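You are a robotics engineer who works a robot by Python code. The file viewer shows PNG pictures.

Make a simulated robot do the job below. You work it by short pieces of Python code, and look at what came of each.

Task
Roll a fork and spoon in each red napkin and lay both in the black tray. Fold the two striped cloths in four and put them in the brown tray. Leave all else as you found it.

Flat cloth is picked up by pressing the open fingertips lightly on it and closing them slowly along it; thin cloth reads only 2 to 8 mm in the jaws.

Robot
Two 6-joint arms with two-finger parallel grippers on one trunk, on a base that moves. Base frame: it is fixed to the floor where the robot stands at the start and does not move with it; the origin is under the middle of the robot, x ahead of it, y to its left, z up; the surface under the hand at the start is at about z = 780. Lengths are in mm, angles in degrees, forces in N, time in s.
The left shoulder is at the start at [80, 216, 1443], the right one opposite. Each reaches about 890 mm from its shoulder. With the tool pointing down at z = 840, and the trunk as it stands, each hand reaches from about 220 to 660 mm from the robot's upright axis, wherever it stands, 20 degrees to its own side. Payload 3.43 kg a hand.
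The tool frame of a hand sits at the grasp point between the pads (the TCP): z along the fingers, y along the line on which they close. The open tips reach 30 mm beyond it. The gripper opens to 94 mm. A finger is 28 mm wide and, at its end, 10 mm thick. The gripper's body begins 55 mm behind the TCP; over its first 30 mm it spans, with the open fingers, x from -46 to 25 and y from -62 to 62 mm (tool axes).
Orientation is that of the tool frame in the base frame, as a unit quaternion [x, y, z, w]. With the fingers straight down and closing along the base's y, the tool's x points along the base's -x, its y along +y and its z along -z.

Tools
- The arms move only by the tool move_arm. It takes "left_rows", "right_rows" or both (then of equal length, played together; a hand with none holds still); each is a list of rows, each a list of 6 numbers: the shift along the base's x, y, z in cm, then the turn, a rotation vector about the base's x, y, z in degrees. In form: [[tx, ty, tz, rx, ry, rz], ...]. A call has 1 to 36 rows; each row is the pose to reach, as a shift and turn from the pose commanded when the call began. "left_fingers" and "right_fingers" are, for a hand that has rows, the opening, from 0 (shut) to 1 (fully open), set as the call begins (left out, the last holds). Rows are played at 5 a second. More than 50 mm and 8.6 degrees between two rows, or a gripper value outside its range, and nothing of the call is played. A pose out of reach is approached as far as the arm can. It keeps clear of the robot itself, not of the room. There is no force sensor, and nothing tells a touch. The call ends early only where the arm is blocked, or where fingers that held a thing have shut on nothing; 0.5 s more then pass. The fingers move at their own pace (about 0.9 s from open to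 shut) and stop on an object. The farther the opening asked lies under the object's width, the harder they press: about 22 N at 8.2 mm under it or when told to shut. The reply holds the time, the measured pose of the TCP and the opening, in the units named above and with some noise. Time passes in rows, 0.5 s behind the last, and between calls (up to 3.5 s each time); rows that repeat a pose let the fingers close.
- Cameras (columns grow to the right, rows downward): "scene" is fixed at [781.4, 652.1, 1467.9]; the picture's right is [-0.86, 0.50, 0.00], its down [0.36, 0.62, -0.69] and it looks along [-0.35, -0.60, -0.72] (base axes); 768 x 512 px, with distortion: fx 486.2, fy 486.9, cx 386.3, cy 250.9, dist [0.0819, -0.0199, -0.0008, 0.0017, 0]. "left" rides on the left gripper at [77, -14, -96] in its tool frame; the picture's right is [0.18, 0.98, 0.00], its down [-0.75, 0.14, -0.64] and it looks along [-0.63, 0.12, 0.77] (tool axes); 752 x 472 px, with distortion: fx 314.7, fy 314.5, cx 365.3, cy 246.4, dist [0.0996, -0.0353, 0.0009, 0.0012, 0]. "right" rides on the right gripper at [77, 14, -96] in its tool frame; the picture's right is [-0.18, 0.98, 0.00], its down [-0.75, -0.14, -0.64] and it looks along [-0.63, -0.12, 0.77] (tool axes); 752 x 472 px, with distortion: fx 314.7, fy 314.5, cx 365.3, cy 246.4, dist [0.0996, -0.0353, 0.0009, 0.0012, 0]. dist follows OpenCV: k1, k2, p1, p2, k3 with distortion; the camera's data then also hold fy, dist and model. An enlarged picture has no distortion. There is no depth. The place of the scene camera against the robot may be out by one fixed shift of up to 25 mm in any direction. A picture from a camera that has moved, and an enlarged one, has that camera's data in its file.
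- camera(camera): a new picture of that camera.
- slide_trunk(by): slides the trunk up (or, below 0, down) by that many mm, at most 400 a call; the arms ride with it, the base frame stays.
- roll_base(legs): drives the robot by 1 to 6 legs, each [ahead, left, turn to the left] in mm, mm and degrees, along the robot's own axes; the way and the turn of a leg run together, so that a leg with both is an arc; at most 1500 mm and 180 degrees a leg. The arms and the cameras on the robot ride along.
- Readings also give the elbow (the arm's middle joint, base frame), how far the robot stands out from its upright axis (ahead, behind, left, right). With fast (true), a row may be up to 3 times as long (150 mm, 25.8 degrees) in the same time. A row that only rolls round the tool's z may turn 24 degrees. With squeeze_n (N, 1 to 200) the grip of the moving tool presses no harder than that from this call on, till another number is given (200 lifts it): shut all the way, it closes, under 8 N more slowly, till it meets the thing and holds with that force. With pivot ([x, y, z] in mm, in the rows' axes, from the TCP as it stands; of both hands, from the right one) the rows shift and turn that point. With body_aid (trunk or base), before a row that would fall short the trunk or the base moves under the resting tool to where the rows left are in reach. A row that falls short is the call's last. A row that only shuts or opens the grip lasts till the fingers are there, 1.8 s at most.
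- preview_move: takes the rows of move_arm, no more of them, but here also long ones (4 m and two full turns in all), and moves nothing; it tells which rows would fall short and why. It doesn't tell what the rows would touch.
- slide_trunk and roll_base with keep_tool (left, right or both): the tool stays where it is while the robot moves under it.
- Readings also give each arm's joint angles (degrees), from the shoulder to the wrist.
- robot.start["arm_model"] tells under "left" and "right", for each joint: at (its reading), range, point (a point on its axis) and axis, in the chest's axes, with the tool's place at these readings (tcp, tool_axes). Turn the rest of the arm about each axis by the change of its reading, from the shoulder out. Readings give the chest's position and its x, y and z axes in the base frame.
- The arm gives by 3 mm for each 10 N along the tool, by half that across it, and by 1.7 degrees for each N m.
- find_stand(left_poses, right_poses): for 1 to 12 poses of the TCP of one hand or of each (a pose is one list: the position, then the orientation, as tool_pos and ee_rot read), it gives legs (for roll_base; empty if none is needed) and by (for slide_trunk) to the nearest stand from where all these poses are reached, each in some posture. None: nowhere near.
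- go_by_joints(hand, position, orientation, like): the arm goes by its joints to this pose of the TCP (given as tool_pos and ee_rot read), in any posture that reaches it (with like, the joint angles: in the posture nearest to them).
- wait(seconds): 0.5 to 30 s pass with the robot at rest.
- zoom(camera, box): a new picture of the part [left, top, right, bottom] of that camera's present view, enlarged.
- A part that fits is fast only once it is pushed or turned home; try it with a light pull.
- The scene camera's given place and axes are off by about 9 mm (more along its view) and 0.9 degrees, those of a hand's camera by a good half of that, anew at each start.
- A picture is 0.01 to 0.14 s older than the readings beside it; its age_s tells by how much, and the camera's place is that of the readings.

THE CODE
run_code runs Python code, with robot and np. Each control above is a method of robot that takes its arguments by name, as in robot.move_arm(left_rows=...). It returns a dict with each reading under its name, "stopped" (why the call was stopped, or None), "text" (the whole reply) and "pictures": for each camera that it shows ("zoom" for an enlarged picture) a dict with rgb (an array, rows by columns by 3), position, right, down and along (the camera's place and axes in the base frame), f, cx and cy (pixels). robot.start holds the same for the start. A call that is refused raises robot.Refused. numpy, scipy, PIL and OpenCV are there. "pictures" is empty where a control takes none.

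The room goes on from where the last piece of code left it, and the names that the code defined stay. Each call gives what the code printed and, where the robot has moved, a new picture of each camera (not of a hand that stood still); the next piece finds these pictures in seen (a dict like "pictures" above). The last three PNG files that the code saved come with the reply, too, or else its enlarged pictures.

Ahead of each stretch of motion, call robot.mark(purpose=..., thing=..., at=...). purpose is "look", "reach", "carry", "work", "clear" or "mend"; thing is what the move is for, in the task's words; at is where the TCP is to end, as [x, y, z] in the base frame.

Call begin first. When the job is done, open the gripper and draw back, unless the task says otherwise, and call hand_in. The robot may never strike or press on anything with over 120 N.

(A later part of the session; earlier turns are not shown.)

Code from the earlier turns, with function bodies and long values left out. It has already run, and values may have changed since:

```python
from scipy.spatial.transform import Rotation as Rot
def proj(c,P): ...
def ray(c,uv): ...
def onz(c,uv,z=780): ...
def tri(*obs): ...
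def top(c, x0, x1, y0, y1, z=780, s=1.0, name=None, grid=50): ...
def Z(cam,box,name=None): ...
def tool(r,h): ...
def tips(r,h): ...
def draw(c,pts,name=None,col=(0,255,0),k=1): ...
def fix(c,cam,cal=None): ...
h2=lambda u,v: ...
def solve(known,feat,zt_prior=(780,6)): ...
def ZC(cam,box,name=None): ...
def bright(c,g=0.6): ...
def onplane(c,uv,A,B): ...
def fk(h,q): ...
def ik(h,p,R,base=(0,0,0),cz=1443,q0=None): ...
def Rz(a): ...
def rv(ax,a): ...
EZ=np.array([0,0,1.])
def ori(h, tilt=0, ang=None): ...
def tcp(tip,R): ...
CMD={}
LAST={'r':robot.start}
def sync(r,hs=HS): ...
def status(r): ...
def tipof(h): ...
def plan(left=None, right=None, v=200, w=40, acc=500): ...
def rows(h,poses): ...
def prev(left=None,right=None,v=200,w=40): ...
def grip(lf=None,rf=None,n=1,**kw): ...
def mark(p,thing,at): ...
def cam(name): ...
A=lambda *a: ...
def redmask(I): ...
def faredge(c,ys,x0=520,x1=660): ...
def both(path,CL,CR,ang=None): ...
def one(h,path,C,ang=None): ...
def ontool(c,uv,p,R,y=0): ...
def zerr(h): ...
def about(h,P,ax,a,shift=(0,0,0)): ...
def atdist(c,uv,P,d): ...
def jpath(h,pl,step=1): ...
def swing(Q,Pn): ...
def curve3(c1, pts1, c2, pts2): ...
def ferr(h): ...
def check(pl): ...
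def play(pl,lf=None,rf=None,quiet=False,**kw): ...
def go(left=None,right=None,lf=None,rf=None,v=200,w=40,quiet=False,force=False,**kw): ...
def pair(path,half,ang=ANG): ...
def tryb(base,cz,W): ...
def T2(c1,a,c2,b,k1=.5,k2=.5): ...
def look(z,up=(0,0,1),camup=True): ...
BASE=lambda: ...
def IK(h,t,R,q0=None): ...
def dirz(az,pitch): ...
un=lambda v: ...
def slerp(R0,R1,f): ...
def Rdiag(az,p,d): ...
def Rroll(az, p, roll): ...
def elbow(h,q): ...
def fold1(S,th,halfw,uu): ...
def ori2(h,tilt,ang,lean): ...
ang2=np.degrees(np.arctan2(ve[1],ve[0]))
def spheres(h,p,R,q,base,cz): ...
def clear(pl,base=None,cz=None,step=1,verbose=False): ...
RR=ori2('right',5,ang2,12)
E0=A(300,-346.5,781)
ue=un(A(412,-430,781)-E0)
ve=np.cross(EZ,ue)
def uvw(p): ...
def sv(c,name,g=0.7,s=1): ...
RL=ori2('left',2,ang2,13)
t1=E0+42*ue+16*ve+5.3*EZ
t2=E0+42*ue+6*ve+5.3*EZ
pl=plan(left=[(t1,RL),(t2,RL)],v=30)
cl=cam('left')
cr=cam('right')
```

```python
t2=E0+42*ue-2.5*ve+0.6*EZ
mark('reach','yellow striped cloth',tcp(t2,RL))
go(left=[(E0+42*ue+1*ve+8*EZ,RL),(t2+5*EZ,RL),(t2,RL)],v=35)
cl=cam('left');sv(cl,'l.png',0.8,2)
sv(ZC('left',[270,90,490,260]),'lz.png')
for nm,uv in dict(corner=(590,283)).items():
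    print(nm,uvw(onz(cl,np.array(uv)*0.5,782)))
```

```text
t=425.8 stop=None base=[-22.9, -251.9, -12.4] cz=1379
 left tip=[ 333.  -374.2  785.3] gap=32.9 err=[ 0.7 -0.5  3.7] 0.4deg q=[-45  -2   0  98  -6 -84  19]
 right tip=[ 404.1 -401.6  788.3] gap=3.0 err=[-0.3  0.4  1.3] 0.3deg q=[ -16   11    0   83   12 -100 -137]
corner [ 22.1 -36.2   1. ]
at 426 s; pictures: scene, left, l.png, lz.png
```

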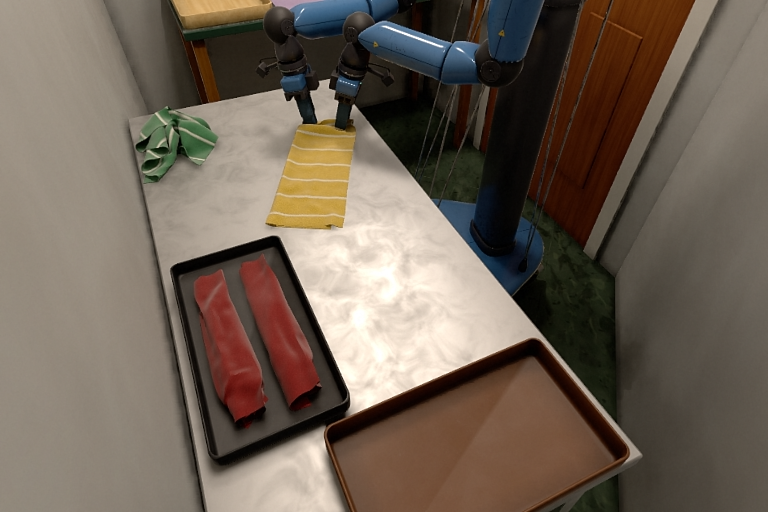

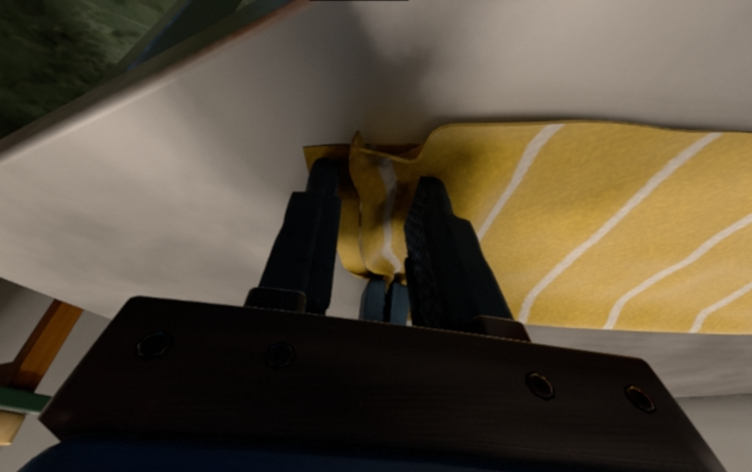

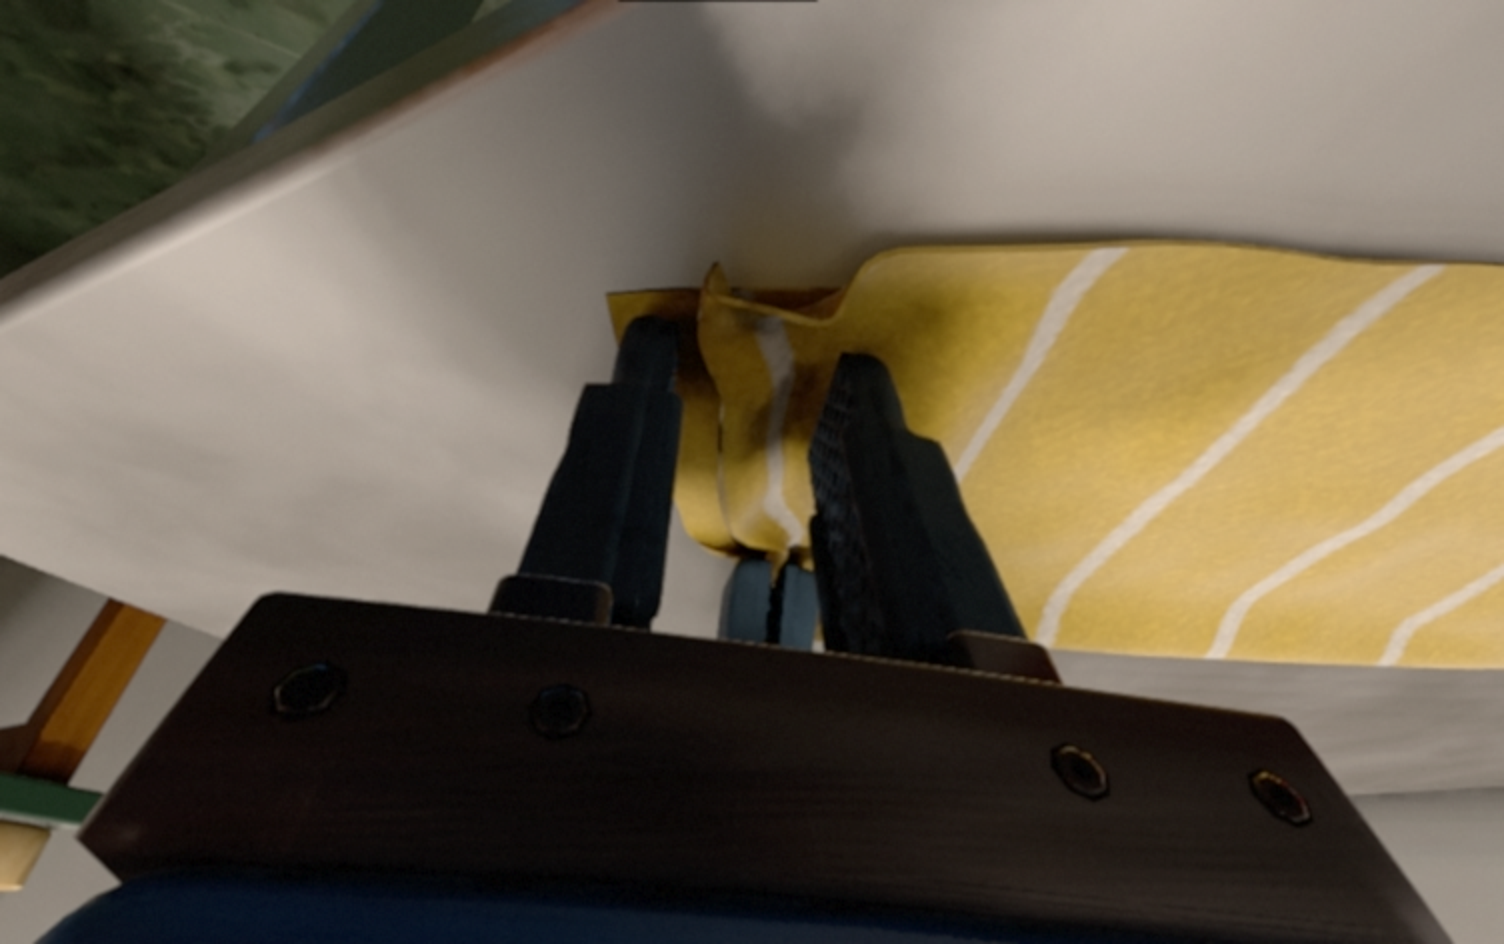

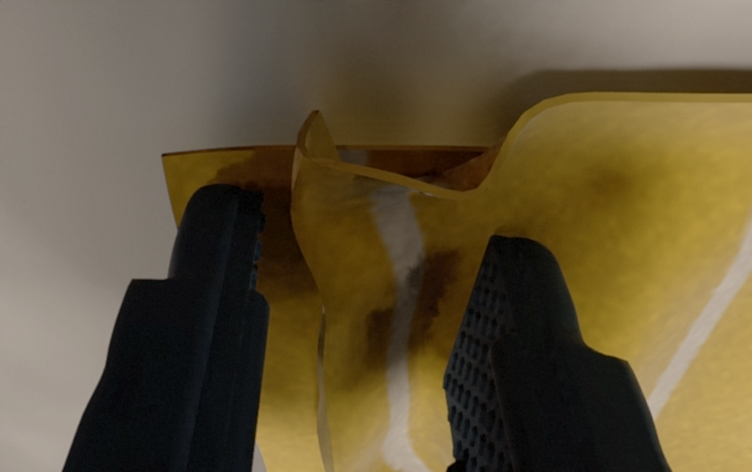

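```python
p0,R0=CMD['left']
pl={'left':[(p0+s*ve,R0) for s in (0,1.5,5,9,12,14,14,14,14)]}
mark('work','yellow striped cloth',p0+14*ve)
play(pl,lf=0,squeeze_n=22)
cl=cam('left');sv(ZC('left',[270,90,490,260]),'lz.png')
```

```text
t=432.6 stop=None base=[-22.9, -251.9, -12.4] cz=1379
 left tip=[ 341.  -364.1  785.1] gap=5.2 err=[ 0.2 -1.7  3.5] 0.5deg q=[-43  -3   0  99  -6 -84  17]
 right tip=[ 404.1 -401.8  788.4] gap=3.0 err=[-0.4  0.2  1.4] 0.3deg q=[ -16   11    0   83   12 -100 -137]
at 433 s; pictures: scene, left, lz.png
```

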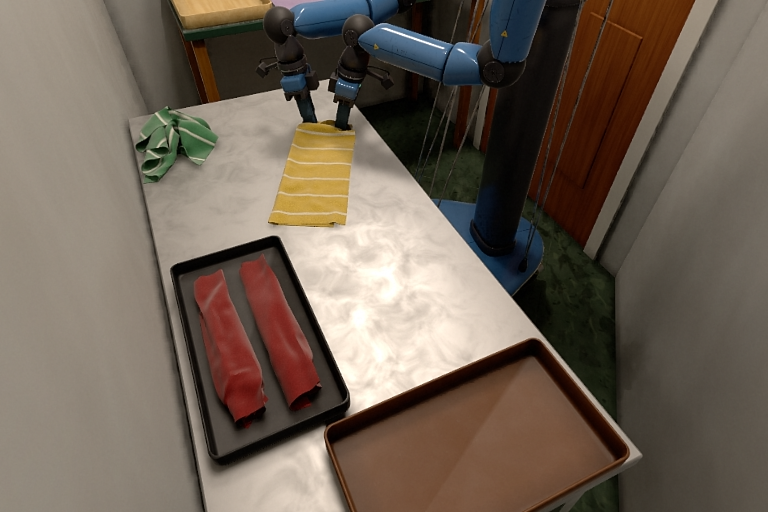

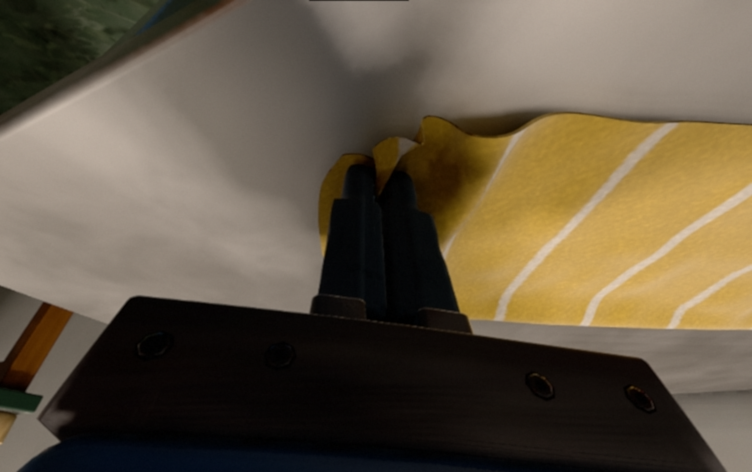

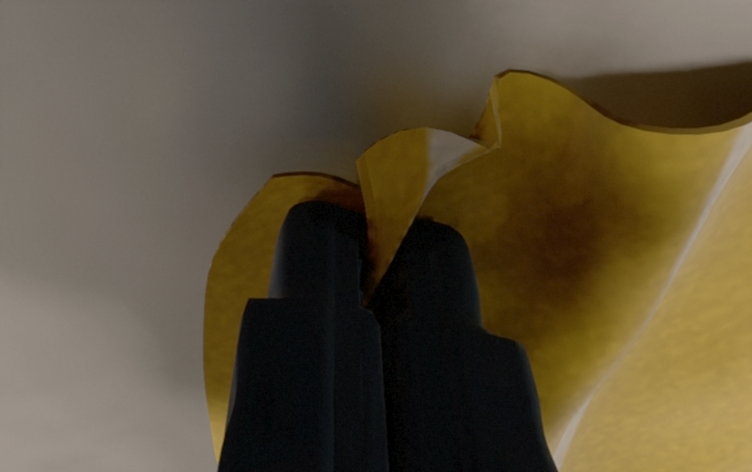

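```python
tl=E0+38*ue+22*ve+55*EZ;tr=E0+120*ue+22*ve+60*EZ
mark('carry','yellow striped cloth',tcp(tl,RL))
go(left=[(tl,RL)],right=[(tr,RR)],v=80,lf=0,rf=0,squeeze_n=200)
cl=cam('left');sv(cl,'l.png',0.8,2)
sv(ZC('scene',[250,80,410,190]),'sz.png',1)
```

```text
t=434.1 stop=None base=[-22.9, -251.9, -12.4] cz=1379
 left tip=[ 345.  -351.1  835.4] gap=2.5 err=[ 1.1  0.4 -0.6] 0.5deg q=[-41  -3   0 109  -6 -93  14]
 right tip=[ 409.3 -400.2  842. ] gap=3.0 err=[-0.   0.4  1. ] 0.3deg q=[ -17   12    0   92   12 -109 -134]
at 434 s; pictures: scene, right, left, l.png, sz.png
```

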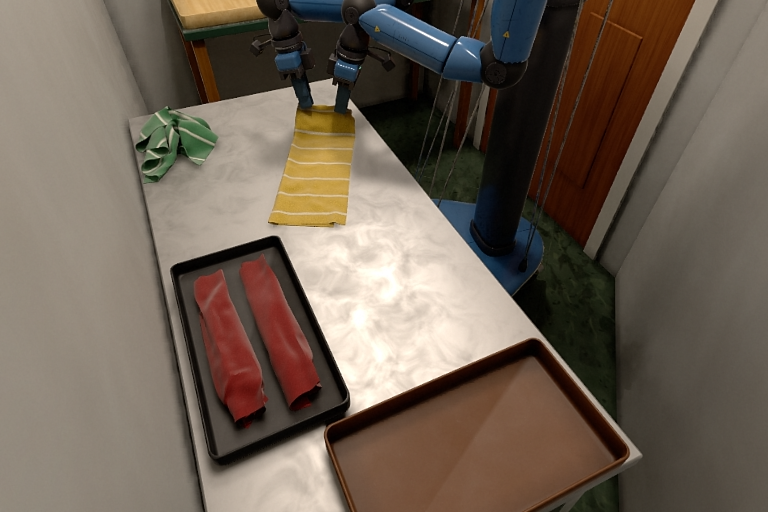

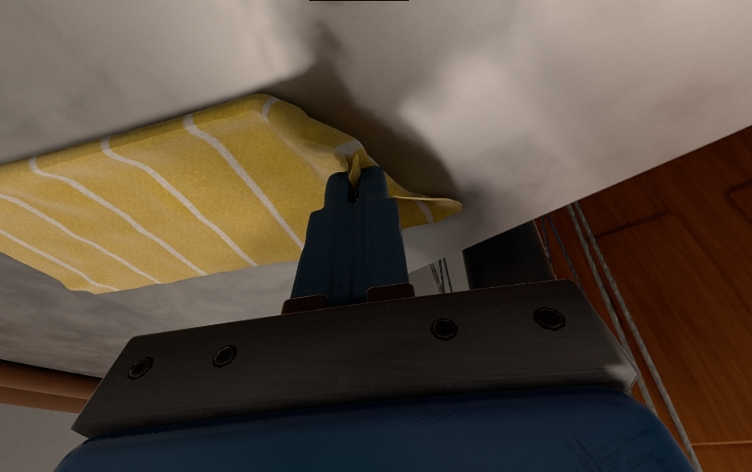

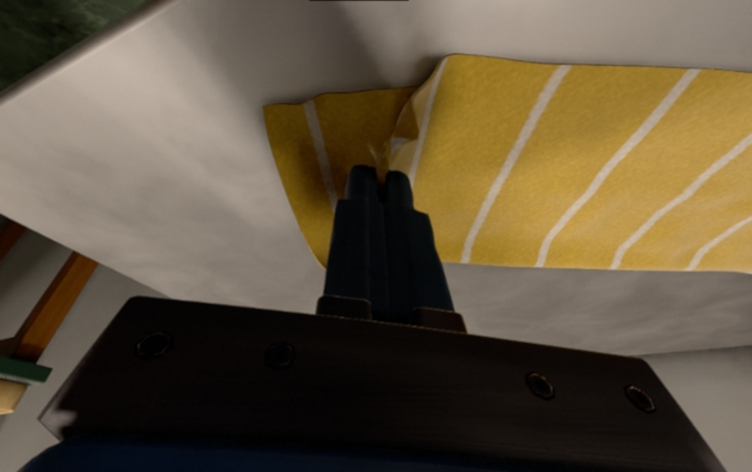

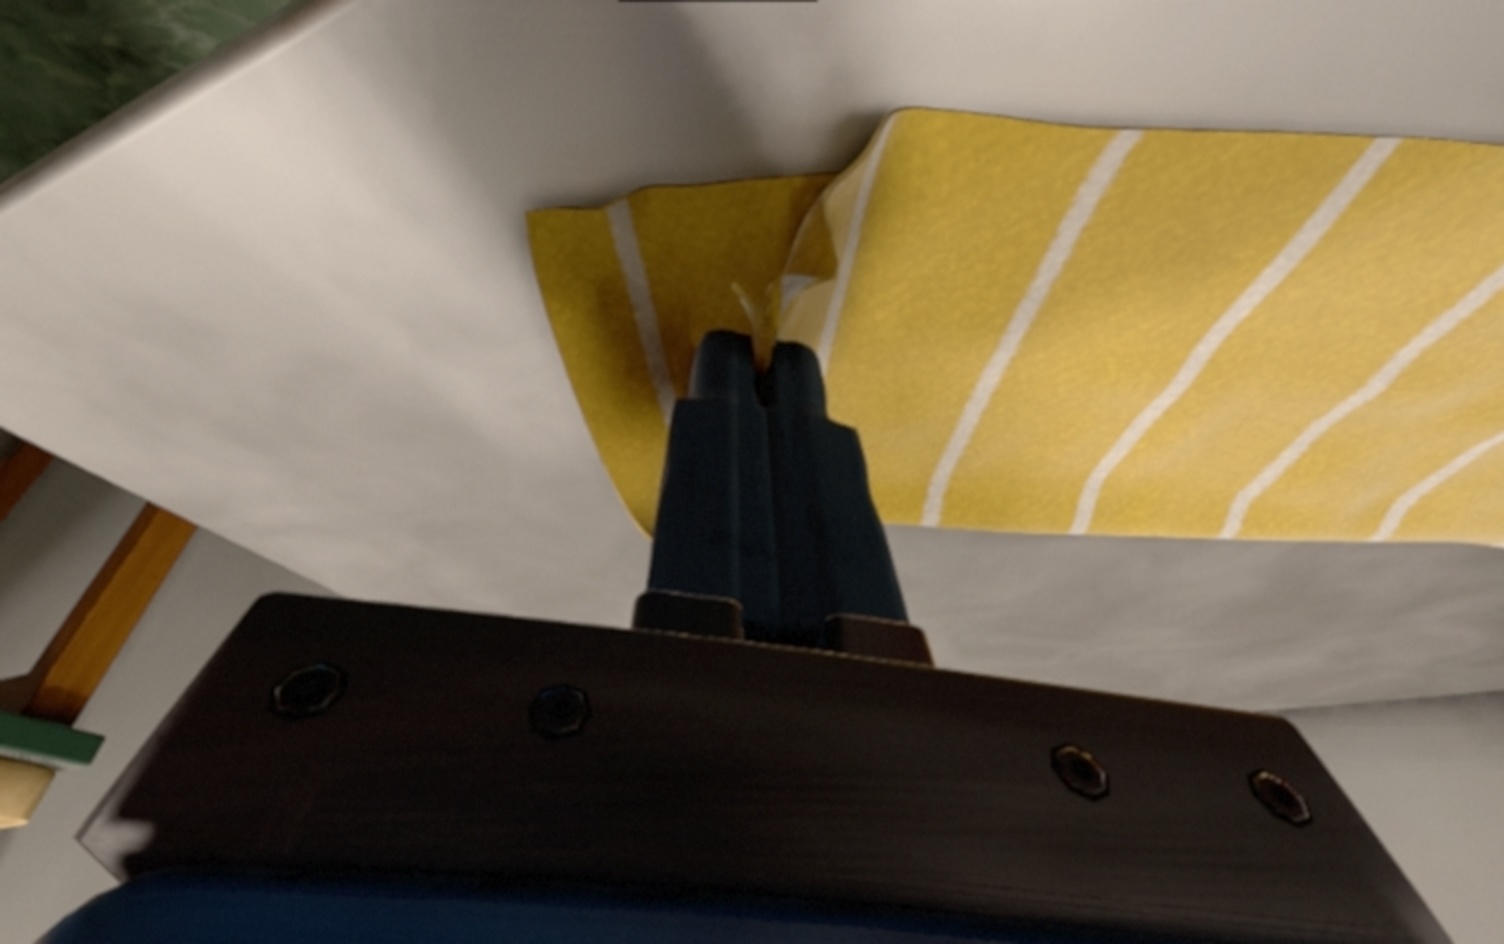

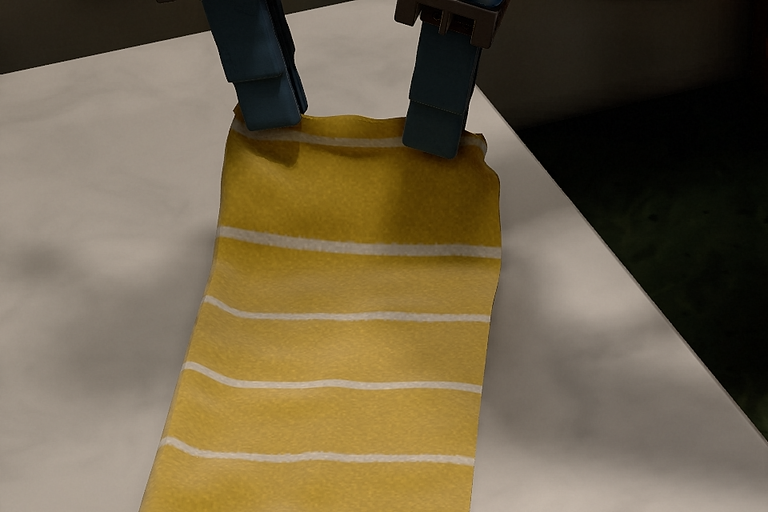

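```python
zr=ZC('right',[370,150,490,240]);sv(zr,'rz.png');zl=ZC('left',[230,70,470,290]);sv(zl,'lz.png')
```

```text
at 434 s; pictures: rz.png, lz.png
```

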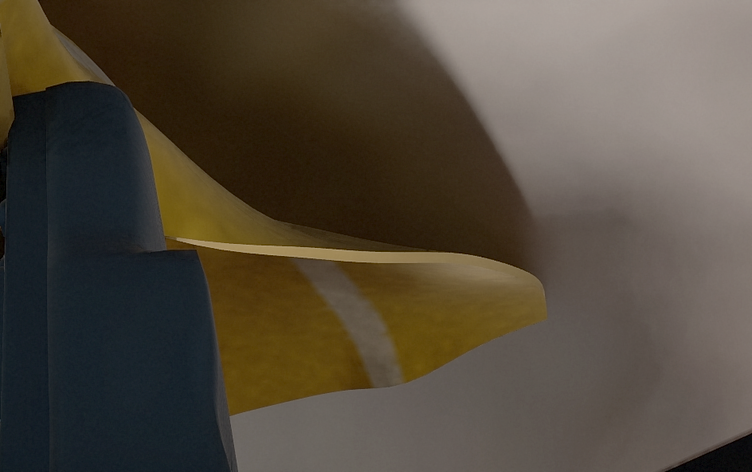

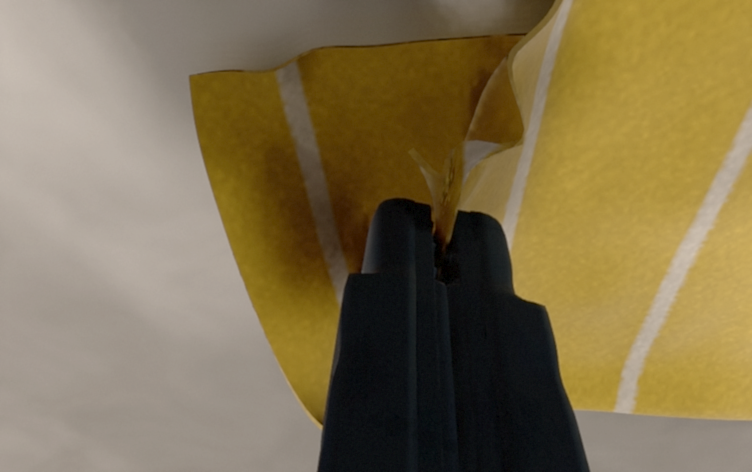

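```python
def curveP(c1,pts1,c2,pts2):
    pts2=np.array(pts2,float);s=np.linspace(0,len(pts2)-1,120);q=np.c_[np.interp(s,range(len(pts2)),pts2[:,0]),np.interp(s,range(len(pts2)),pts2[:,1])]
    out=[]
    for uv in pts1:
        res=[tri((c1,uv),(c2,tuple(x))) for x in q];b=min(res,key=lambda x:x[1][0]);out.append((np.array(b[0]),b[1][0]))
    return out
for p,e in curveP(zl,[(190,74),(196,135),(215,210),(240,275),(270,345),(300,402),(321,426)],zr,[(546,318),(546,290),(530,273),(470,257),(400,256),(300,250),(200,243),(165,236)]): print(uvw(p),e)
print(uvw(tri((zl,(286,66)),(zr,(387,386)))[0]))
```

```text
[ 36.8 -32.4   0.3] 0.5
[ 46.8 -30.6   9.4] 0.2
[ 63.3 -26.2  16.1] 0.0
[ 76.2 -19.2  25.4] 0.0
[ 89.6 -10.1  37. ] 0.0
[101.4  -1.   46.6] 0.1
[106.9   5.5  50.3] 0.0
[29.4 -9.6  3.6]
at 434 s; pictures: none, as the robot has not moved
```

```python
def W3(u,v,z): return E0+u*ue+v*ve+z*EZ
for tilt,an,lean in [(30,62,15),(35,62,15),(40,62,15),(35,52,15),(35,52,22),(40,55,22)]:
    R=ori2('left',tilt,an,lean)
    pl=plan(left=[(W3(48,-6,28),R),(W3(66,-14,36),R),(W3(68,-12,19),R)],v=60)
    print(tilt,an,lean,min(clear(pl)),clear(pl)[-1],IK('left',W3(68,-12,19),R),check(pl)[0])
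```

```text
30 62 15 -56 -42 (array([-59,  13,   0,  77, -32, -98,  37]), 0.0) False
35 62 15 -52 -40 (array([ -60,   15,    0,   72,  -36, -100,   38]), 0.0) False
40 62 15 -50 -36 (array([ -62,   17,    0,   66,  -39, -101,   39]), 0.0) False
35 52 15 -55 -38 (array([-61,  11,   0,  78, -37, -96,  30]), 0.0) False
35 52 22 -41 -27 (array([-63,   7,   0,  82, -41, -90,  31]), 0.0) False
40 55 22 -36 -19 (array([-65,  10,   0,  75, -44, -94,  34]), 0.0) False
at 434 s; pictures: scene
```

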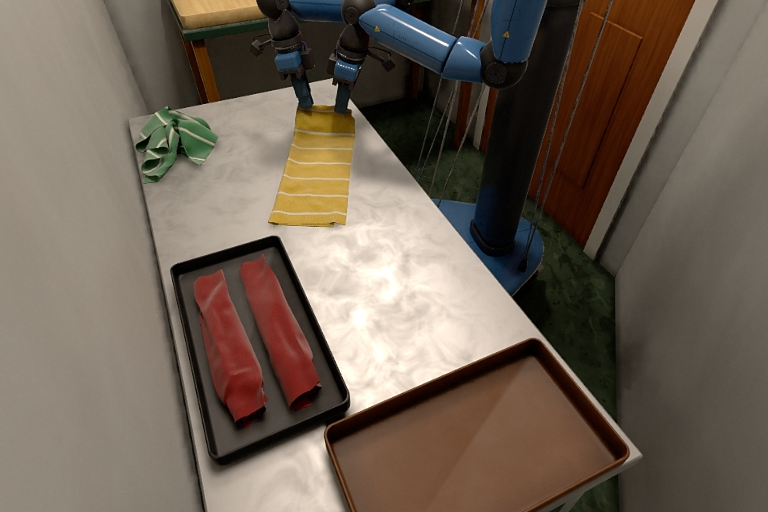

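```python
res=[]
import itertools
for tl_,an,ll,tr_,lr in itertools.product((5,12,20),(52,62),(18,26,34),(5,15,25),(12,22)):
    R=ori2('left',tl_,an,ll);R2=ori2('right',tr_,ang2,lr)
    pl={'left':[(tcp(W3(66,-8,12),R),R)],'right':[(tcp(W3(120,22,60),R2),R2)]}
    c=clear(pl)[0];ql,el=IK('left',W3(66,-8,12),R);qr,er=IK('right',W3(120,22,60),R2)
    if c>8: print(tl_,an,ll,tr_,lr,c,ql,el,qr,er)
```

```text
5 52 18 5 22 20 [-47  -1   0  97 -11 -82  21] 0.0 [ -14   17    0   83   19 -113 -136] 0.0
5 52 18 15 12 22 [-47  -1   0  97 -11 -82  21] 0.0 [ -13    8    0   96   20 -103 -139] 0.0
5 52 18 15 22 35 [-47  -1   0  97 -11 -82  21] 0.0 [ -10   13    0   87   26 -109 -141] 0.0
5 52 18 25 12 18 [-47  -1   0  97 -11 -82  21] 0.0 [  -8    4    0   98   28  -97 -144] 0.0
5 52 18 25 22 34 [-47  -1   0  97 -11 -82  21] 0.0 [  -6   10    0   89   33 -104 -147] 0.0
5 52 26 5 12 29 [-49  -5   0 100 -15 -73  24] 0.0 [ -17   12    0   92   12 -109 -135] 0.0
5 52 26 5 22 40 [-49  -5   0 100 -15 -73  24] 0.0 [ -14   17    0   83   19 -113 -136] 0.0
5 52 26 15 12 38 [-49  -5   0 100 -15 -73  24] 0.0 [ -13    8    0   96   20 -103 -139] 0.0
5 52 26 15 22 39 [-49  -5   0 100 -15 -73  24] 0.0 [ -10   13    0   87   26 -109 -141] 0.0
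5 52 26 25 12 35 [-49  -5   0 100 -15 -73  24] 0.0 [  -8    4    0   98   28  -97 -144] 0.0
5 52 26 25 22 38 [-49  -5   0 100 -15 -73  24] 0.0 [  -6   10    0   89   33 -104 -147] 0.0
5 52 34 5 12 40 [-51  -9   0 101 -20 -63  29] 0.0 [ -17   12    0   92   12 -109 -135] 0.0
5 52 34 5 22 41 [-51  -9   0 101 -20 -63  29] 0.0 [ -14   17    0   83   19 -113 -136] 0.0
5 52 34 15 12 40 [-51  -9   0 101 -20 -63  29] 0.0 [ -13    8    0   96   20 -103 -139] 0.0
5 52 34 15 22 41 [-51  -9   0 101 -20 -63  29] 0.0 [ -10   13    0   87   26 -109 -141] 0.0
5 52 34 25 12 39 [-51  -9   0 101 -20 -63  29] 0.0 [  -8    4    0   98   28  -97 -144] 0.0
5 52 34 25 22 40 [-51  -9   0 101 -20 -63  29] 0.0 [  -6   10    0   89   33 -104 -147] 0.0
5 62 18 15 12 11 [-49   1   0  96 -14 -84  32] 0.0 [ -13    8    0   96   20 -103 -139] 0.0
5 62 18 15 22 23 [-49   1   0  96 -14 -84  32] 0.0 [ -10   13    0   87   26 -109 -141] 0.0
5 62 18 25 12 16 [-49   1   0  96 -14 -84  32] 0.0 [  -8    4    0   98   28  -97 -144] 0.0
5 62 18 25 22 34 [-49   1   0  96 -14 -84  32] 0.0 [  -6   10    0   89   33 -104 -147] 0.0
5 62 26 5 12 14 [-52  -3   0  98 -19 -76  36] 0.0 [ -17   12    0   92   12 -109 -135] 0.0
5 62 26 5 22 27 [-52  -3   0  98 -19 -76  36] 0.0 [ -14   17    0   83   19 -113 -136] 0.0
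5 62 26 15 12 29 [-52  -3   0  98 -19 -76  36] 0.0 [ -13    8    0   96   20 -103 -139] 0.0
5 62 26 15 22 39 [-52  -3   0  98 -19 -76  36] 0.0 [ -10   13    0   87   26 -109 -141] 0.0
5 62 26 25 12 33 [-52  -3   0  98 -19 -76  36] 0.0 [  -8    4    0   98   28  -97 -144] 0.0
5 62 26 25 22 39 [-52  -3   0  98 -19 -76  36] 0.0 [  -6   10    0   89   33 -104 -147] 0.0
5 62 34 5 12 36 [-54  -7   0  98 -26 -69  42] 0.0 [ -17   12    0   92   12 -109 -135] 0.0
5 62 34 5 22 42 [-54  -7   0  98 -26 -69  42] 0.0 [ -14   17    0   83   19 -113 -136] 0.0
5 62 34 15 12 40 [-54  -7   0  98 -26 -69  42] 0.0 [ -13    8    0   96   20 -103 -139] 0.0
5 62 34 15 22 41 [-54  -7   0  98 -26 -69  42] 0.0 [ -10   13    0   87   26 -109 -141] 0.0
5 62 34 25 12 39 [-54  -7   0  98 -26 -69  42] 0.0 [  -8    4    0   98   28  -97 -144] 0.0
5 62 34 25 22 40 [-54  -7   0  98 -26 -69  42] 0.0 [  -6   10    0   89   33 -104 -147] 0.0
12 52 18 15 22 15 [-51   1   0  95 -18 -84  24] 0.0 [ -10   13    0   87   26 -109 -141] 0.0
12 52 18 25 12 20 [-51   1   0  95 -18 -84  24] 0.0 [  -8    4    0   98   28  -97 -144] 0.0
12 52 18 25 22 30 [-51   1   0  95 -18 -84  24] 0.0 [  -6   10    0   89   33 -104 -147] 0.0
12 52 26 5 12 13 [-53  -3   0  97 -22 -76  27] 0.0 [ -17   12    0   92   12 -109 -135] 0.0
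12 52 26 5 22 25 [-53  -3   0  97 -22 -76  27] 0.0 [ -14   17    0   83   19 -113 -136] 0.0
12 52 26 15 12 27 [-53  -3   0  97 -22 -76  27] 0.0 [ -13    8    0   96   20 -103 -139] 0.0
12 52 26 15 22 37 [-53  -3   0  97 -22 -76  27] 0.0 [ -10   13    0   87   26 -109 -141] 0.0
12 52 26 25 12 36 [-53  -3   0  97 -22 -76  27] 0.0 [  -8    4    0   98   28  -97 -144] 0.0
12 52 26 25 22 39 [-53  -3   0  97 -22 -76  27] 0.0 [  -6   10    0   89   33 -104 -147] 0.0
12 52 34 5 12 39 [-55  -7   0  98 -27 -67  31] 0.0 [ -17   12    0   92   12 -109 -135] 0.0
12 52 34 5 22 42 [-55  -7   0  98 -27 -67  31] 0.0 [ -14   17    0   83   19 -113 -136] 0.0
12 52 34 15 12 40 [-55  -7   0  98 -27 -67  31] 0.0 [ -13    8    0   96   20 -103 -139] 0.0
12 52 34 15 22 41 [-55  -7   0  98 -27 -67  31] 0.0 [ -10   13    0   87   26 -109 -141] 0.0
12 52 34 25 12 39 [-55  -7   0  98 -27 -67  31] 0.0 [  -8    4    0   98   28  -97 -144] 0.0
12 52 34 25 22 40 [-55  -7   0  98 -27 -67  31] 0.0 [  -6   10    0   89   33 -104 -147] 0.0
12 62 18 25 22 15 [-52   3   0  92 -20 -88  34] 0.0 [  -6   10    0   89   33 -104 -147] 0.0
12 62 26 15 22 19 [-55  -1   0  94 -25 -81  38] 0.0 [ -10   13    0   87   26 -109 -141] 0.0
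12 62 26 25 12 24 [-55  -1   0  94 -25 -81  38] 0.0 [  -8    4    0   98   28  -97 -144] 0.0
12 62 26 25 22 32 [-55  -1   0  94 -25 -81  38] 0.0 [  -6   10    0   89   33 -104 -147] 0.0
12 62 34 5 12 18 [-58  -4   0  95 -32 -73  43] 0.0 [ -17   12    0   92   12 -109 -135] 0.0
12 62 34 5 22 30 [-58  -4   0  95 -32 -73  43] 0.0 [ -14   17    0   83   19 -113 -136] 0.0
12 62 34 15 12 31 [-58  -4   0  95 -32 -73  43] 0.0 [ -13    8    0   96   20 -103 -139] 0.0
12 62 34 15 22 38 [-58  -4   0  95 -32 -73  43] 0.0 [ -10   13    0   87   26 -109 -141] 0.0
12 62 34 25 12 39 [-58  -4   0  95 -32 -73  43] 0.0 [  -8    4    0   98   28  -97 -144] 0.0
12 62 34 25 22 40 [-58  -4   0  95 -32 -73  43] 0.0 [  -6   10    0   89   33 -104 -147] 0.0
20 52 26 5 22 10 [-57  -1   0  93 -30 -80  29] 0.0 [ -14   17    0   83   19 -113 -136] 0.0
20 52 26 15 12 9 [-57  -1   0  93 -30 -80  29] 0.0 [ -13    8    0   96   20 -103 -139] 0.0
20 52 26 15 22 18 [-57  -1   0  93 -30 -80  29] 0.0 [ -10   13    0   87   26 -109 -141] 0.0
20 52 26 25 12 21 [-57  -1   0  93 -30 -80  29] 0.0 [  -8    4    0   98   28  -97 -144] 0.0
20 52 26 25 22 29 [-57  -1   0  93 -30 -80  29] 0.0 [  -6   10    0   89   33 -104 -147] 0.0
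20 52 34 5 12 24 [-59  -5   0  95 -35 -72  33] 0.0 [ -17   12    0   92   12 -109 -135] 0.0
20 52 34 5 22 35 [-59  -5   0  95 -35 -72  33] 0.0 [ -14   17    0   83   19 -113 -136] 0.0
20 52 34 15 12 35 [-59  -5   0  95 -35 -72  33] 0.0 [ -13    8    0   96   20 -103 -139] 0.0
20 52 34 15 22 42 [-59  -5   0  95 -35 -72  33] 0.0 [ -10   13    0   87   26 -109 -141] 0.0
20 52 34 25 12 40 [-59  -5   0  95 -35 -72  33] 0.0 [  -8    4    0   98   28  -97 -144] 0.0
20 52 34 25 22 41 [-59  -5   0  95 -35 -72  33] 0.0 [  -6   10    0   89   33 -104 -147] 0.0
20 62 26 25 22 9 [-58   2   0  90 -32 -85  39] 0.0 [  -6   10    0   89   33 -104 -147] 0.0
20 62 34 5 22 14 [-61  -1   0  91 -38 -79  43] 0.0 [ -14   17    0   83   19 -113 -136] 0.0
20 62 34 15 12 12 [-61  -1   0  91 -38 -79  43] 0.0 [ -13    8    0   96   20 -103 -139] 0.0
20 62 34 15 22 22 [-61  -1   0  91 -38 -79  43] 0.0 [ -10   13    0   87   26 -109 -141] 0.0
20 62 34 25 12 23 [-61  -1   0  91 -38 -79  43] 0.0 [  -8    4    0   98   28  -97 -144] 0.0
20 62 34 25 22 28 [-61  -1   0  91 -38 -79  43] 0.0 [  -6   10    0   89   33 -104 -147] 0.0
at 434 s; pictures: none, as the robot has not moved
```

```python
RL=ori2('left',18,55,28);RR=ori2('right',20,ang2,15)
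tl=W3(50,-2,42);tr=W3(120,24,82)
pl=plan(left=[(tl,RL)],right=[(tr,RR)],v=60,w=30);print(clear(pl))
mark('mend','yellow striped cloth',tcp(tl,RL))
go(left=[(tl,RL)],right=[(tr,RR)],v=60,w=30)
zl=ZC('left',[230,70,520,290]);sv(zl,'lz.png');zr=ZC('right',[280,110,520,290]);sv(zr,'rz.png')
```

```text
[29, 32, 35, 32, 30, 30, 29, 29]
t=436.0 stop=None base=[-22.9, -251.9, -12.4] cz=1379
 left tip=[ 340.  -377.5  822.1] gap=2.5 err=[ 1.   0.5 -1. ] 0.2deg q=[-58  -4   0 102 -30 -83  30]
 right tip=[ 410.2 -398.5  863.5] gap=3.0 err=[-0.1  0.5  0.5] 0.5deg q=[ -10    8    0   98   26 -106 -140]
at 436 s; pictures: scene, right, left, lz.png, rz.png
```

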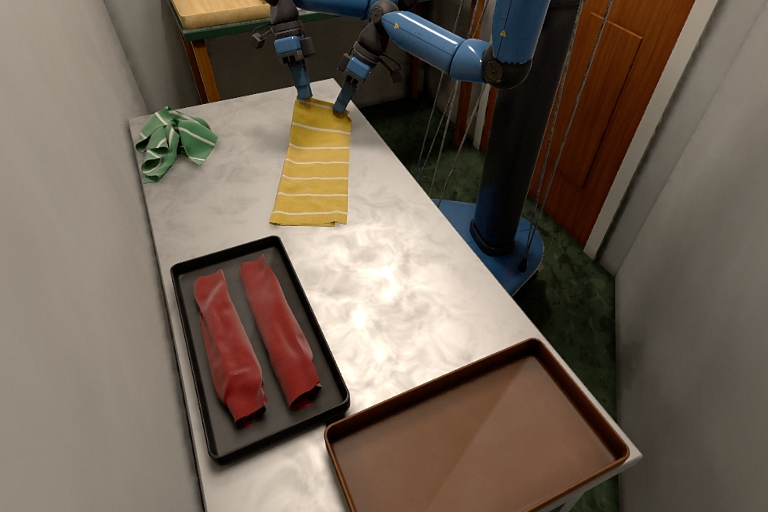

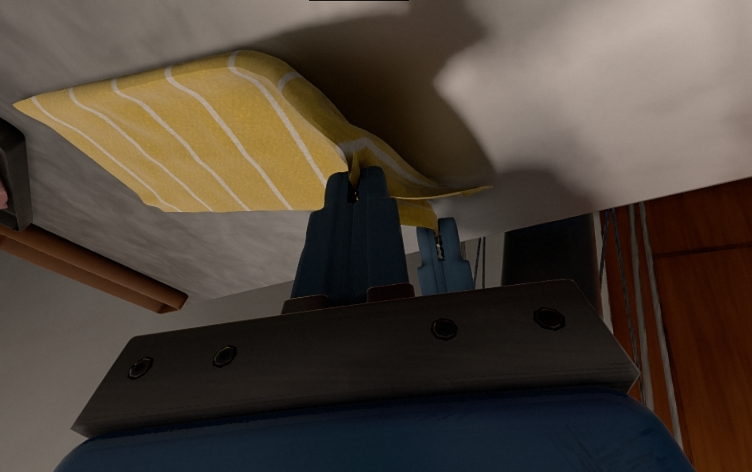

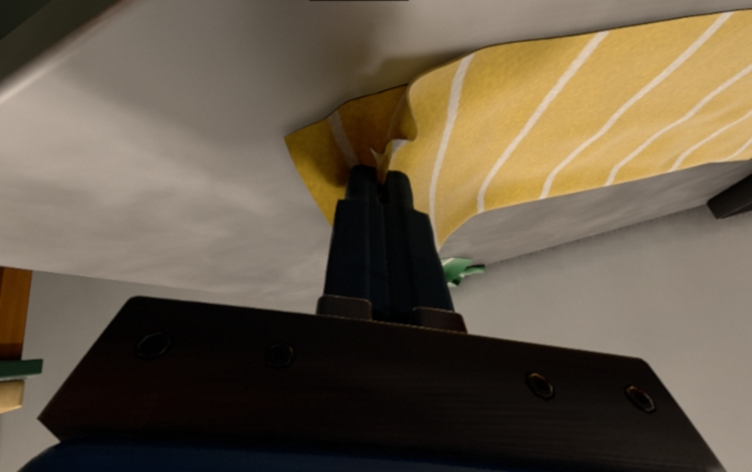

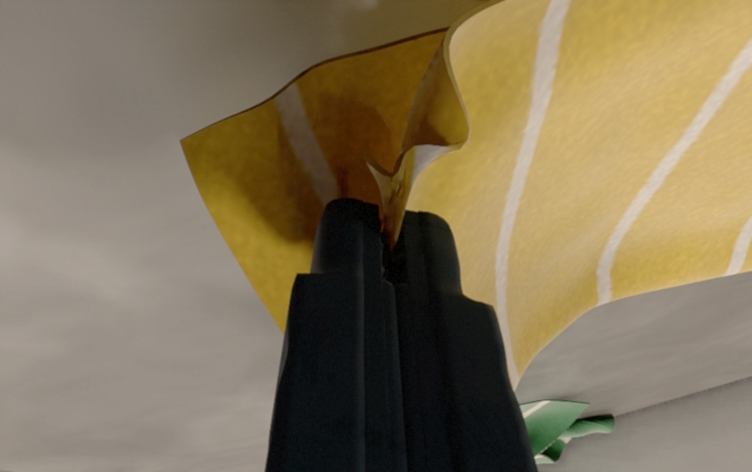

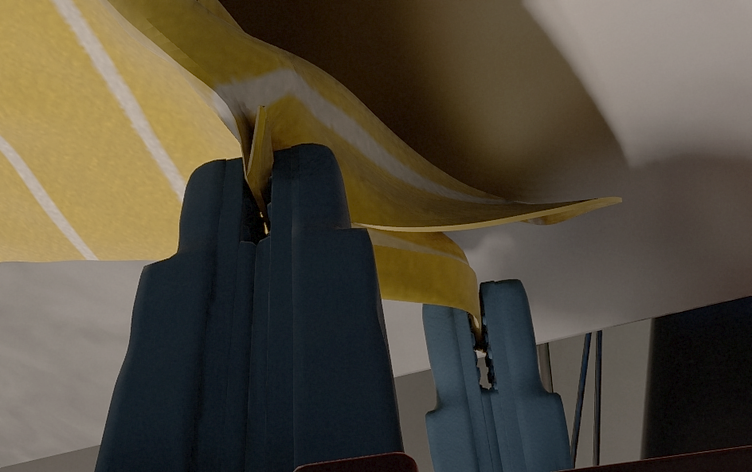

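```python
print(uvw(tri((zl,(181,141)),(zr,(621,200)))[0]),tri((zl,(181,141)),(zr,(621,200)))[1])
for p,e in curveP(zl,[(181,141),(200,195),(225,242),(255,292),(283,332)],zr,[(621,200),(560,207),(500,221),(440,229),(380,228),(352,225)]): print(uvw(p),e)
print('stripe',uvw(tri((zl,(287,88)),(zr,(520,222)))[0]),tri((zl,(287,88)),(zr,(520,222)))[1])
print(uvw(tipof('left')))
```

```text
[ 52.  -33.2   5.4] [np.float64(0.9), np.float64(0.9)]
[ 52.  -33.2   5.4] 0.9
[ 60.  -31.5  13.3] 0.0
[ 67.1 -27.2  21.1] 0.1
[ 74.9 -21.7  30.2] 0.1
[ 81.4 -16.2  38.2] 0.0
stripe [40.2 -9.4  4.1] [np.float64(3.1), np.float64(3.1)]
[50. -2. 42.]
at 436 s; pictures: none, as the robot has not moved
```

```python
def d3(u,v,z): return un(u*ue+v*ve+z*EZ)
def scoopR(az,pitch,roll,h='left'):
    # tool z along az, pitched down; jaws close about vertically; roll>0 lowers the camera side
    return ori2(h,90-pitch,az,0)*Rot.from_euler('z',roll,degrees=True)
n_=d3(-0.65,-0.265,0.69)
for ro in (-30,30):
    R=scoopR(60,35,ro);print(ro,np.round(R.as_matrix().T,2),np.round(R.as_matrix().T@n_,2))
```

```text
-30 [[-0.89  0.18 -0.41]
 [-0.18  0.68  0.71]
 [ 0.41  0.71 -0.57]] [ 0.36  0.75 -0.56]
30 [[-0.61  0.68  0.41]
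 [ 0.68  0.18  0.71]
 [ 0.41  0.71 -0.57]] [ 0.83  0.06 -0.56]
at 436 s; pictures: none, as the robot has not moved
```

```python
def ev(base,cz,RLx,tl,RRx,tr):
    pl={'left':[(tcp(tl,RLx),RLx)],'right':[(tcp(tr,RRx),RRx)]}
    c=clear(pl,base,cz)[0]
    ql,el=ik('left',tcp(tl,RLx),RLx,base,cz,LAST['r']['left_joint angles']);qr,er=ik('right',tcp(tr,RRx),RRx,base,cz,LAST['r']['right_joint angles'])
    wl=tl-RLx.apply([0,0,250]);rel=Rz(-base[2]).apply(wl-A(base[0],base[1],0))
    return c,np.round(ql).astype(int).tolist(),round(el),np.round(qr).astype(int).tolist(),round(er),np.round(rel[:2])
tl=W3(68,-5,30);tr=W3(120,24,82)
for base in [(-60,-350,-12),(-60,-450,-12),(-60,-450,0),(-80,-400,0),(-60,-520,10),(-100,-450,5)]:
  for az,pi in ((55,38),(45,38)):
    for tr_,lr in ((20,15),(25,30)):
        print(base,az,pi,tr_,lr,*ev(base,1379,scoopR(az,pi,-28),tl,ori2('right',tr_,ang2,lr),tr))
```

```text
(-60, -350, -12) 55 38 20 15 -4 [-53, 13, 0, 69, -46, -108, 53] 0 [-22, 15, 0, 89, 25, -98, -130] 0 [ 334. -136.]
(-60, -350, -12) 55 38 25 30 2 [-53, 13, 0, 69, -46, -108, 53] 0 [-17, 20, 0, 76, 38, -102, -138] 0 [ 334. -136.]
(-60, -350, -12) 45 38 20 15 4 [-55, 8, 0, 76, -49, -103, 46] 0 [-22, 15, 0, 89, 25, -98, -130] 0 [ 304. -120.]
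(-60, -350, -12) 45 38 25 30 5 [-55, 8, 0, 76, -49, -103, 46] 0 [-17, 20, 0, 76, 38, -102, -138] 0 [ 304. -120.]
(-60, -450, -12) 55 38 20 15 12 [-46, -2, 0, 87, -49, -105, 46] 0 [-34, 19, 0, 82, 23, -91, -120] 0 [313. -38.]
(-60, -450, -12) 55 38 25 30 18 [-46, -2, 0, 87, -49, -105, 46] 0 [-28, 23, 0, 71, 38, -93, -130] 0 [313. -38.]
(-60, -450, -12) 45 38 20 15 20 [-47, -7, 0, 92, -51, -99, 40] 0 [-34, 19, 0, 82, 23, -91, -120] 0 [283. -22.]
(-60, -450, -12) 45 38 25 30 34 [-47, -7, 0, 92, -51, -99, 40] 0 [-28, 23, 0, 71, 38, -93, -130] 0 [283. -22.]
(-60, -450, 0) 55 38 20 15 3 [-54, 5, 0, 80, -50, -101, 44] 0 [-23, 12, 0, 93, 23, -94, -118] 0 [ 299. -103.]
(-60, -450, 0) 55 38 25 30 7 [-54, 5, 0, 80, -50, -101, 44] 0 [-16, 15, 0, 83, 39, -96, -128] 0 [ 299. -103.]
(-60, -450, 0) 45 38 20 15 13 [-55, 0, 0, 86, -51, -95, 38] 0 [-23, 12, 0, 93, 23, -94, -118] 0 [272. -80.]
(-60, -450, 0) 45 38 25 30 22 [-55, 0, 0, 86, -51, -95, 38] 0 [-16, 15, 0, 83, 39, -96, -128] 0 [272. -80.]
(-80, -400, 0) 55 38 20 15 -1 [-56, 14, 0, 68, -49, -101, 47] 0 [-16, 12, 0, 93, 24, -97, -124] 0 [ 319. -153.]
(-80, -400, 0) 55 38 25 30 0 [-56, 14, 0, 68, -49, -101, 47] 0 [-10, 16, 0, 81, 39, -100, -133] 0 [ 319. -153.]
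(-80, -400, 0) 45 38 20 15 4 [-57, 9, 0, 75, -51, -95, 40] 0 [-16, 12, 0, 93, 24, -97, -124] 0 [ 292. -130.]
(-80, -400, 0) 45 38 25 30 8 [-57, 9, 0, 75, -51, -95, 40] 0 [-10, 16, 0, 81, 39, -100, -133] 0 [ 292. -130.]
(-60, -520, 10) 55 38 20 15 11 [-53, 2, 0, 83, -51, -94, 37] 0 [-22, 10, 0, 95, 21, -91, -110] 0 [288. -84.]
(-60, -520, 10) 55 38 25 30 21 [-53, 2, 0, 83, -51, -94, 37] 0 [-14, 12, 0, 87, 38, -92, -121] 0 [288. -84.]
(-60, -520, 10) 45 38 20 15 27 [-54, -3, 0, 89, -52, -86, 30] 0 [-22, 10, 0, 95, 21, -91, -110] 0 [266. -58.]
(-60, -520, 10) 45 38 25 30 42 [-54, -3, 0, 89, -52, -86, 30] 0 [-14, 12, 0, 87, 38, -92, -121] 0 [266. -58.]
(-100, -450, 5) 55 38 20 15 4 [-53, 12, 0, 70, -50, -95, 42] 0 [-16, 14, 0, 89, 23, -94, -120] 0 [ 328. -132.]
(-100, -450, 5) 55 38 25 30 9 [-53, 12, 0, 70, -50, -95, 42] 0 [-10, 18, 0, 79, 39, -96, -130] 0 [ 328. -132.]
(-100, -450, 5) 45 38 20 15 13 [-54, 7, 0, 77, -52, -89, 35] 0 [-16, 14, 0, 89, 23, -94, -120] 0 [ 304. -107.]
(-100, -450, 5) 45 38 25 30 22 [-54, 7, 0, 77, -52, -89, 35] 0 [-10, 18, 0, 79, 39, -96, -130] 0 [ 304. -107.]
at 436 s; pictures: none, as the robot has not moved
```

```python
def leg(x,y,hd):
    b=BASE();d=Rz(-b[2]-(hd-b[2])/2).apply([x-b[0],y-b[1],0]);return [float(d[0]),float(d[1]),float(hd-b[2])]
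tb=(-55,-520,6)
for f in (0.3,0.6,1):
    b=np.array(BASE())*(1-f)+np.array(tb)*f
    print(ev(b,1379,CMD['left'][1],tipof('left'),CMD['right'][1],tipof('right')))
print(ev(tb,1379,scoopR(50,38,-28),W3(68,-5,30),ori2('right',22,ang2,24),W3(120,24,82)))
print(leg(*tb))
mark('mend','yellow striped cloth',CMD['left'][0])
r=robot.roll_base(legs=[leg(*tb)],keep_tool='both');sync(r);status(r)
print(uvw(tipof('left')),uvw(tipof('right')))
```

```text
(47, [-53, -13, 0, 110, -27, -78, 21], 0, [-15, 7, 0, 99, 25, -101, -130], 0, array([239.,  -6.]))
(47, [-44, -19, 0, 115, -22, -71, 8], 0, [-21, 8, 0, 98, 24, -97, -121], 0, array([245.,  52.]))
(47, [-24, -21, 0, 117, -8, -63, -19], 0, [-26, 12, 0, 92, 21, -91, -110], 0, array([273., 126.]))
(29, [-52, -3, 0, 89, -52, -92, 35], 0, [-22, 14, 0, 88, 31, -91, -116], 0, array([276., -51.]))
[-17.084203041574373, -269.4738391874697, 18.4]
t=442.2 stop=None base=[-55.5, -514.9, 6.2] cz=1379
 left tip=[ 339.8 -374.6  822.6] gap=2.5 err=[0. 0. 0.] 0.0deg q=[-25 -21   0 116  -9 -63 -19]
 right tip=[ 410.3 -395.   863.4] gap=3.0 err=[0. 0. 0.] 0.0deg q=[ -26   12    0   92   21  -91 -110]
[48.7  1.3 41.6] [117.4  27.   82.4]
at 442 s; pictures: scene, right
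```

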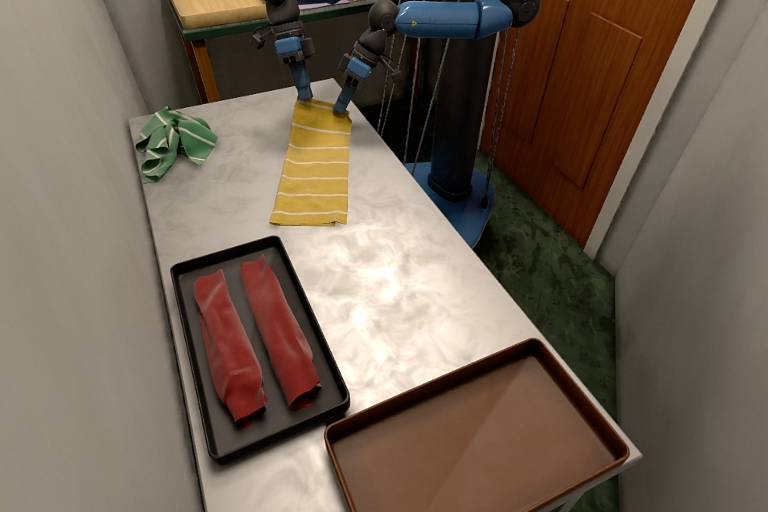

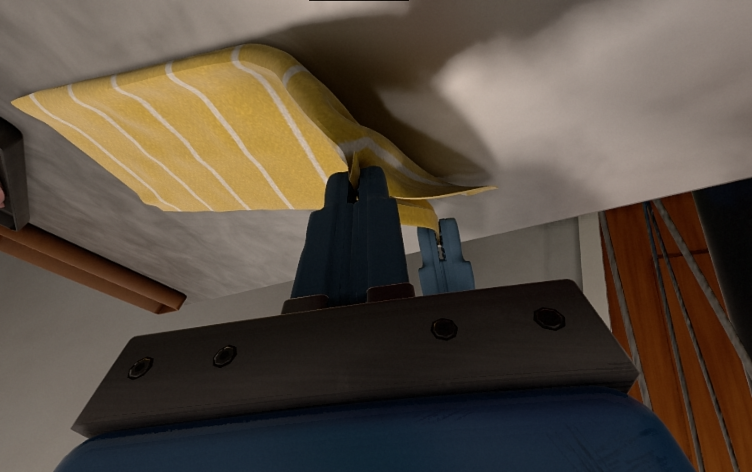

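```python
def lowz(t,R):
    p=tcp(t,R);pts=[(x,y,z) for x in (-46,25) for y in (-62,62) for z in (-55,-85)]
    b=min((p+R.apply(q))[2] for q in pts);c=(p+R.apply([77,0,-96]))[2]
    return round(b-781),round(c-781)
RL=scoopR(50,38,-28);RR=ori2('right',22,ang2,22)
print(lowz(W3(68,-5,28),RL))
tl=W3(56,-5,42);tr=W3(118,26,82)
pl=plan(left=[(tl,RL)],right=[(tr,RR)],v=60,w=30);print(clear(pl))
mark('mend','yellow striped cloth',tcp(tl,RL))
go(left=[(tl,RL)],right=[(tr,RR)],v=60,w=30)
zl=ZC('left',[230,50,520,270]);sv(zl,'lz.png');zr=ZC('right',[300,110,560,300]);sv(zr,'rz.png')
```

```text
(28, 77)
[46, 46, 45, 45, 44, 44, 40, 29, 24, 23, 23]
t=444.5 stop=None base=[-55.5, -514.9, 6.2] cz=1379
 left tip=[ 342.  -385.   823.7] gap=2.5 err=[ 0.1 -0.9  0.7] 0.2deg q=[-53  -5   0  94 -52 -94  33]
 right tip=[ 410.5 -396.5  863.2] gap=3.0 err=[ 0.3 -0.4  0.2] 0.2deg q=[ -22   13    0   90   29  -91 -114]
at 445 s; pictures: scene, right, left, lz.png, rz.png
```

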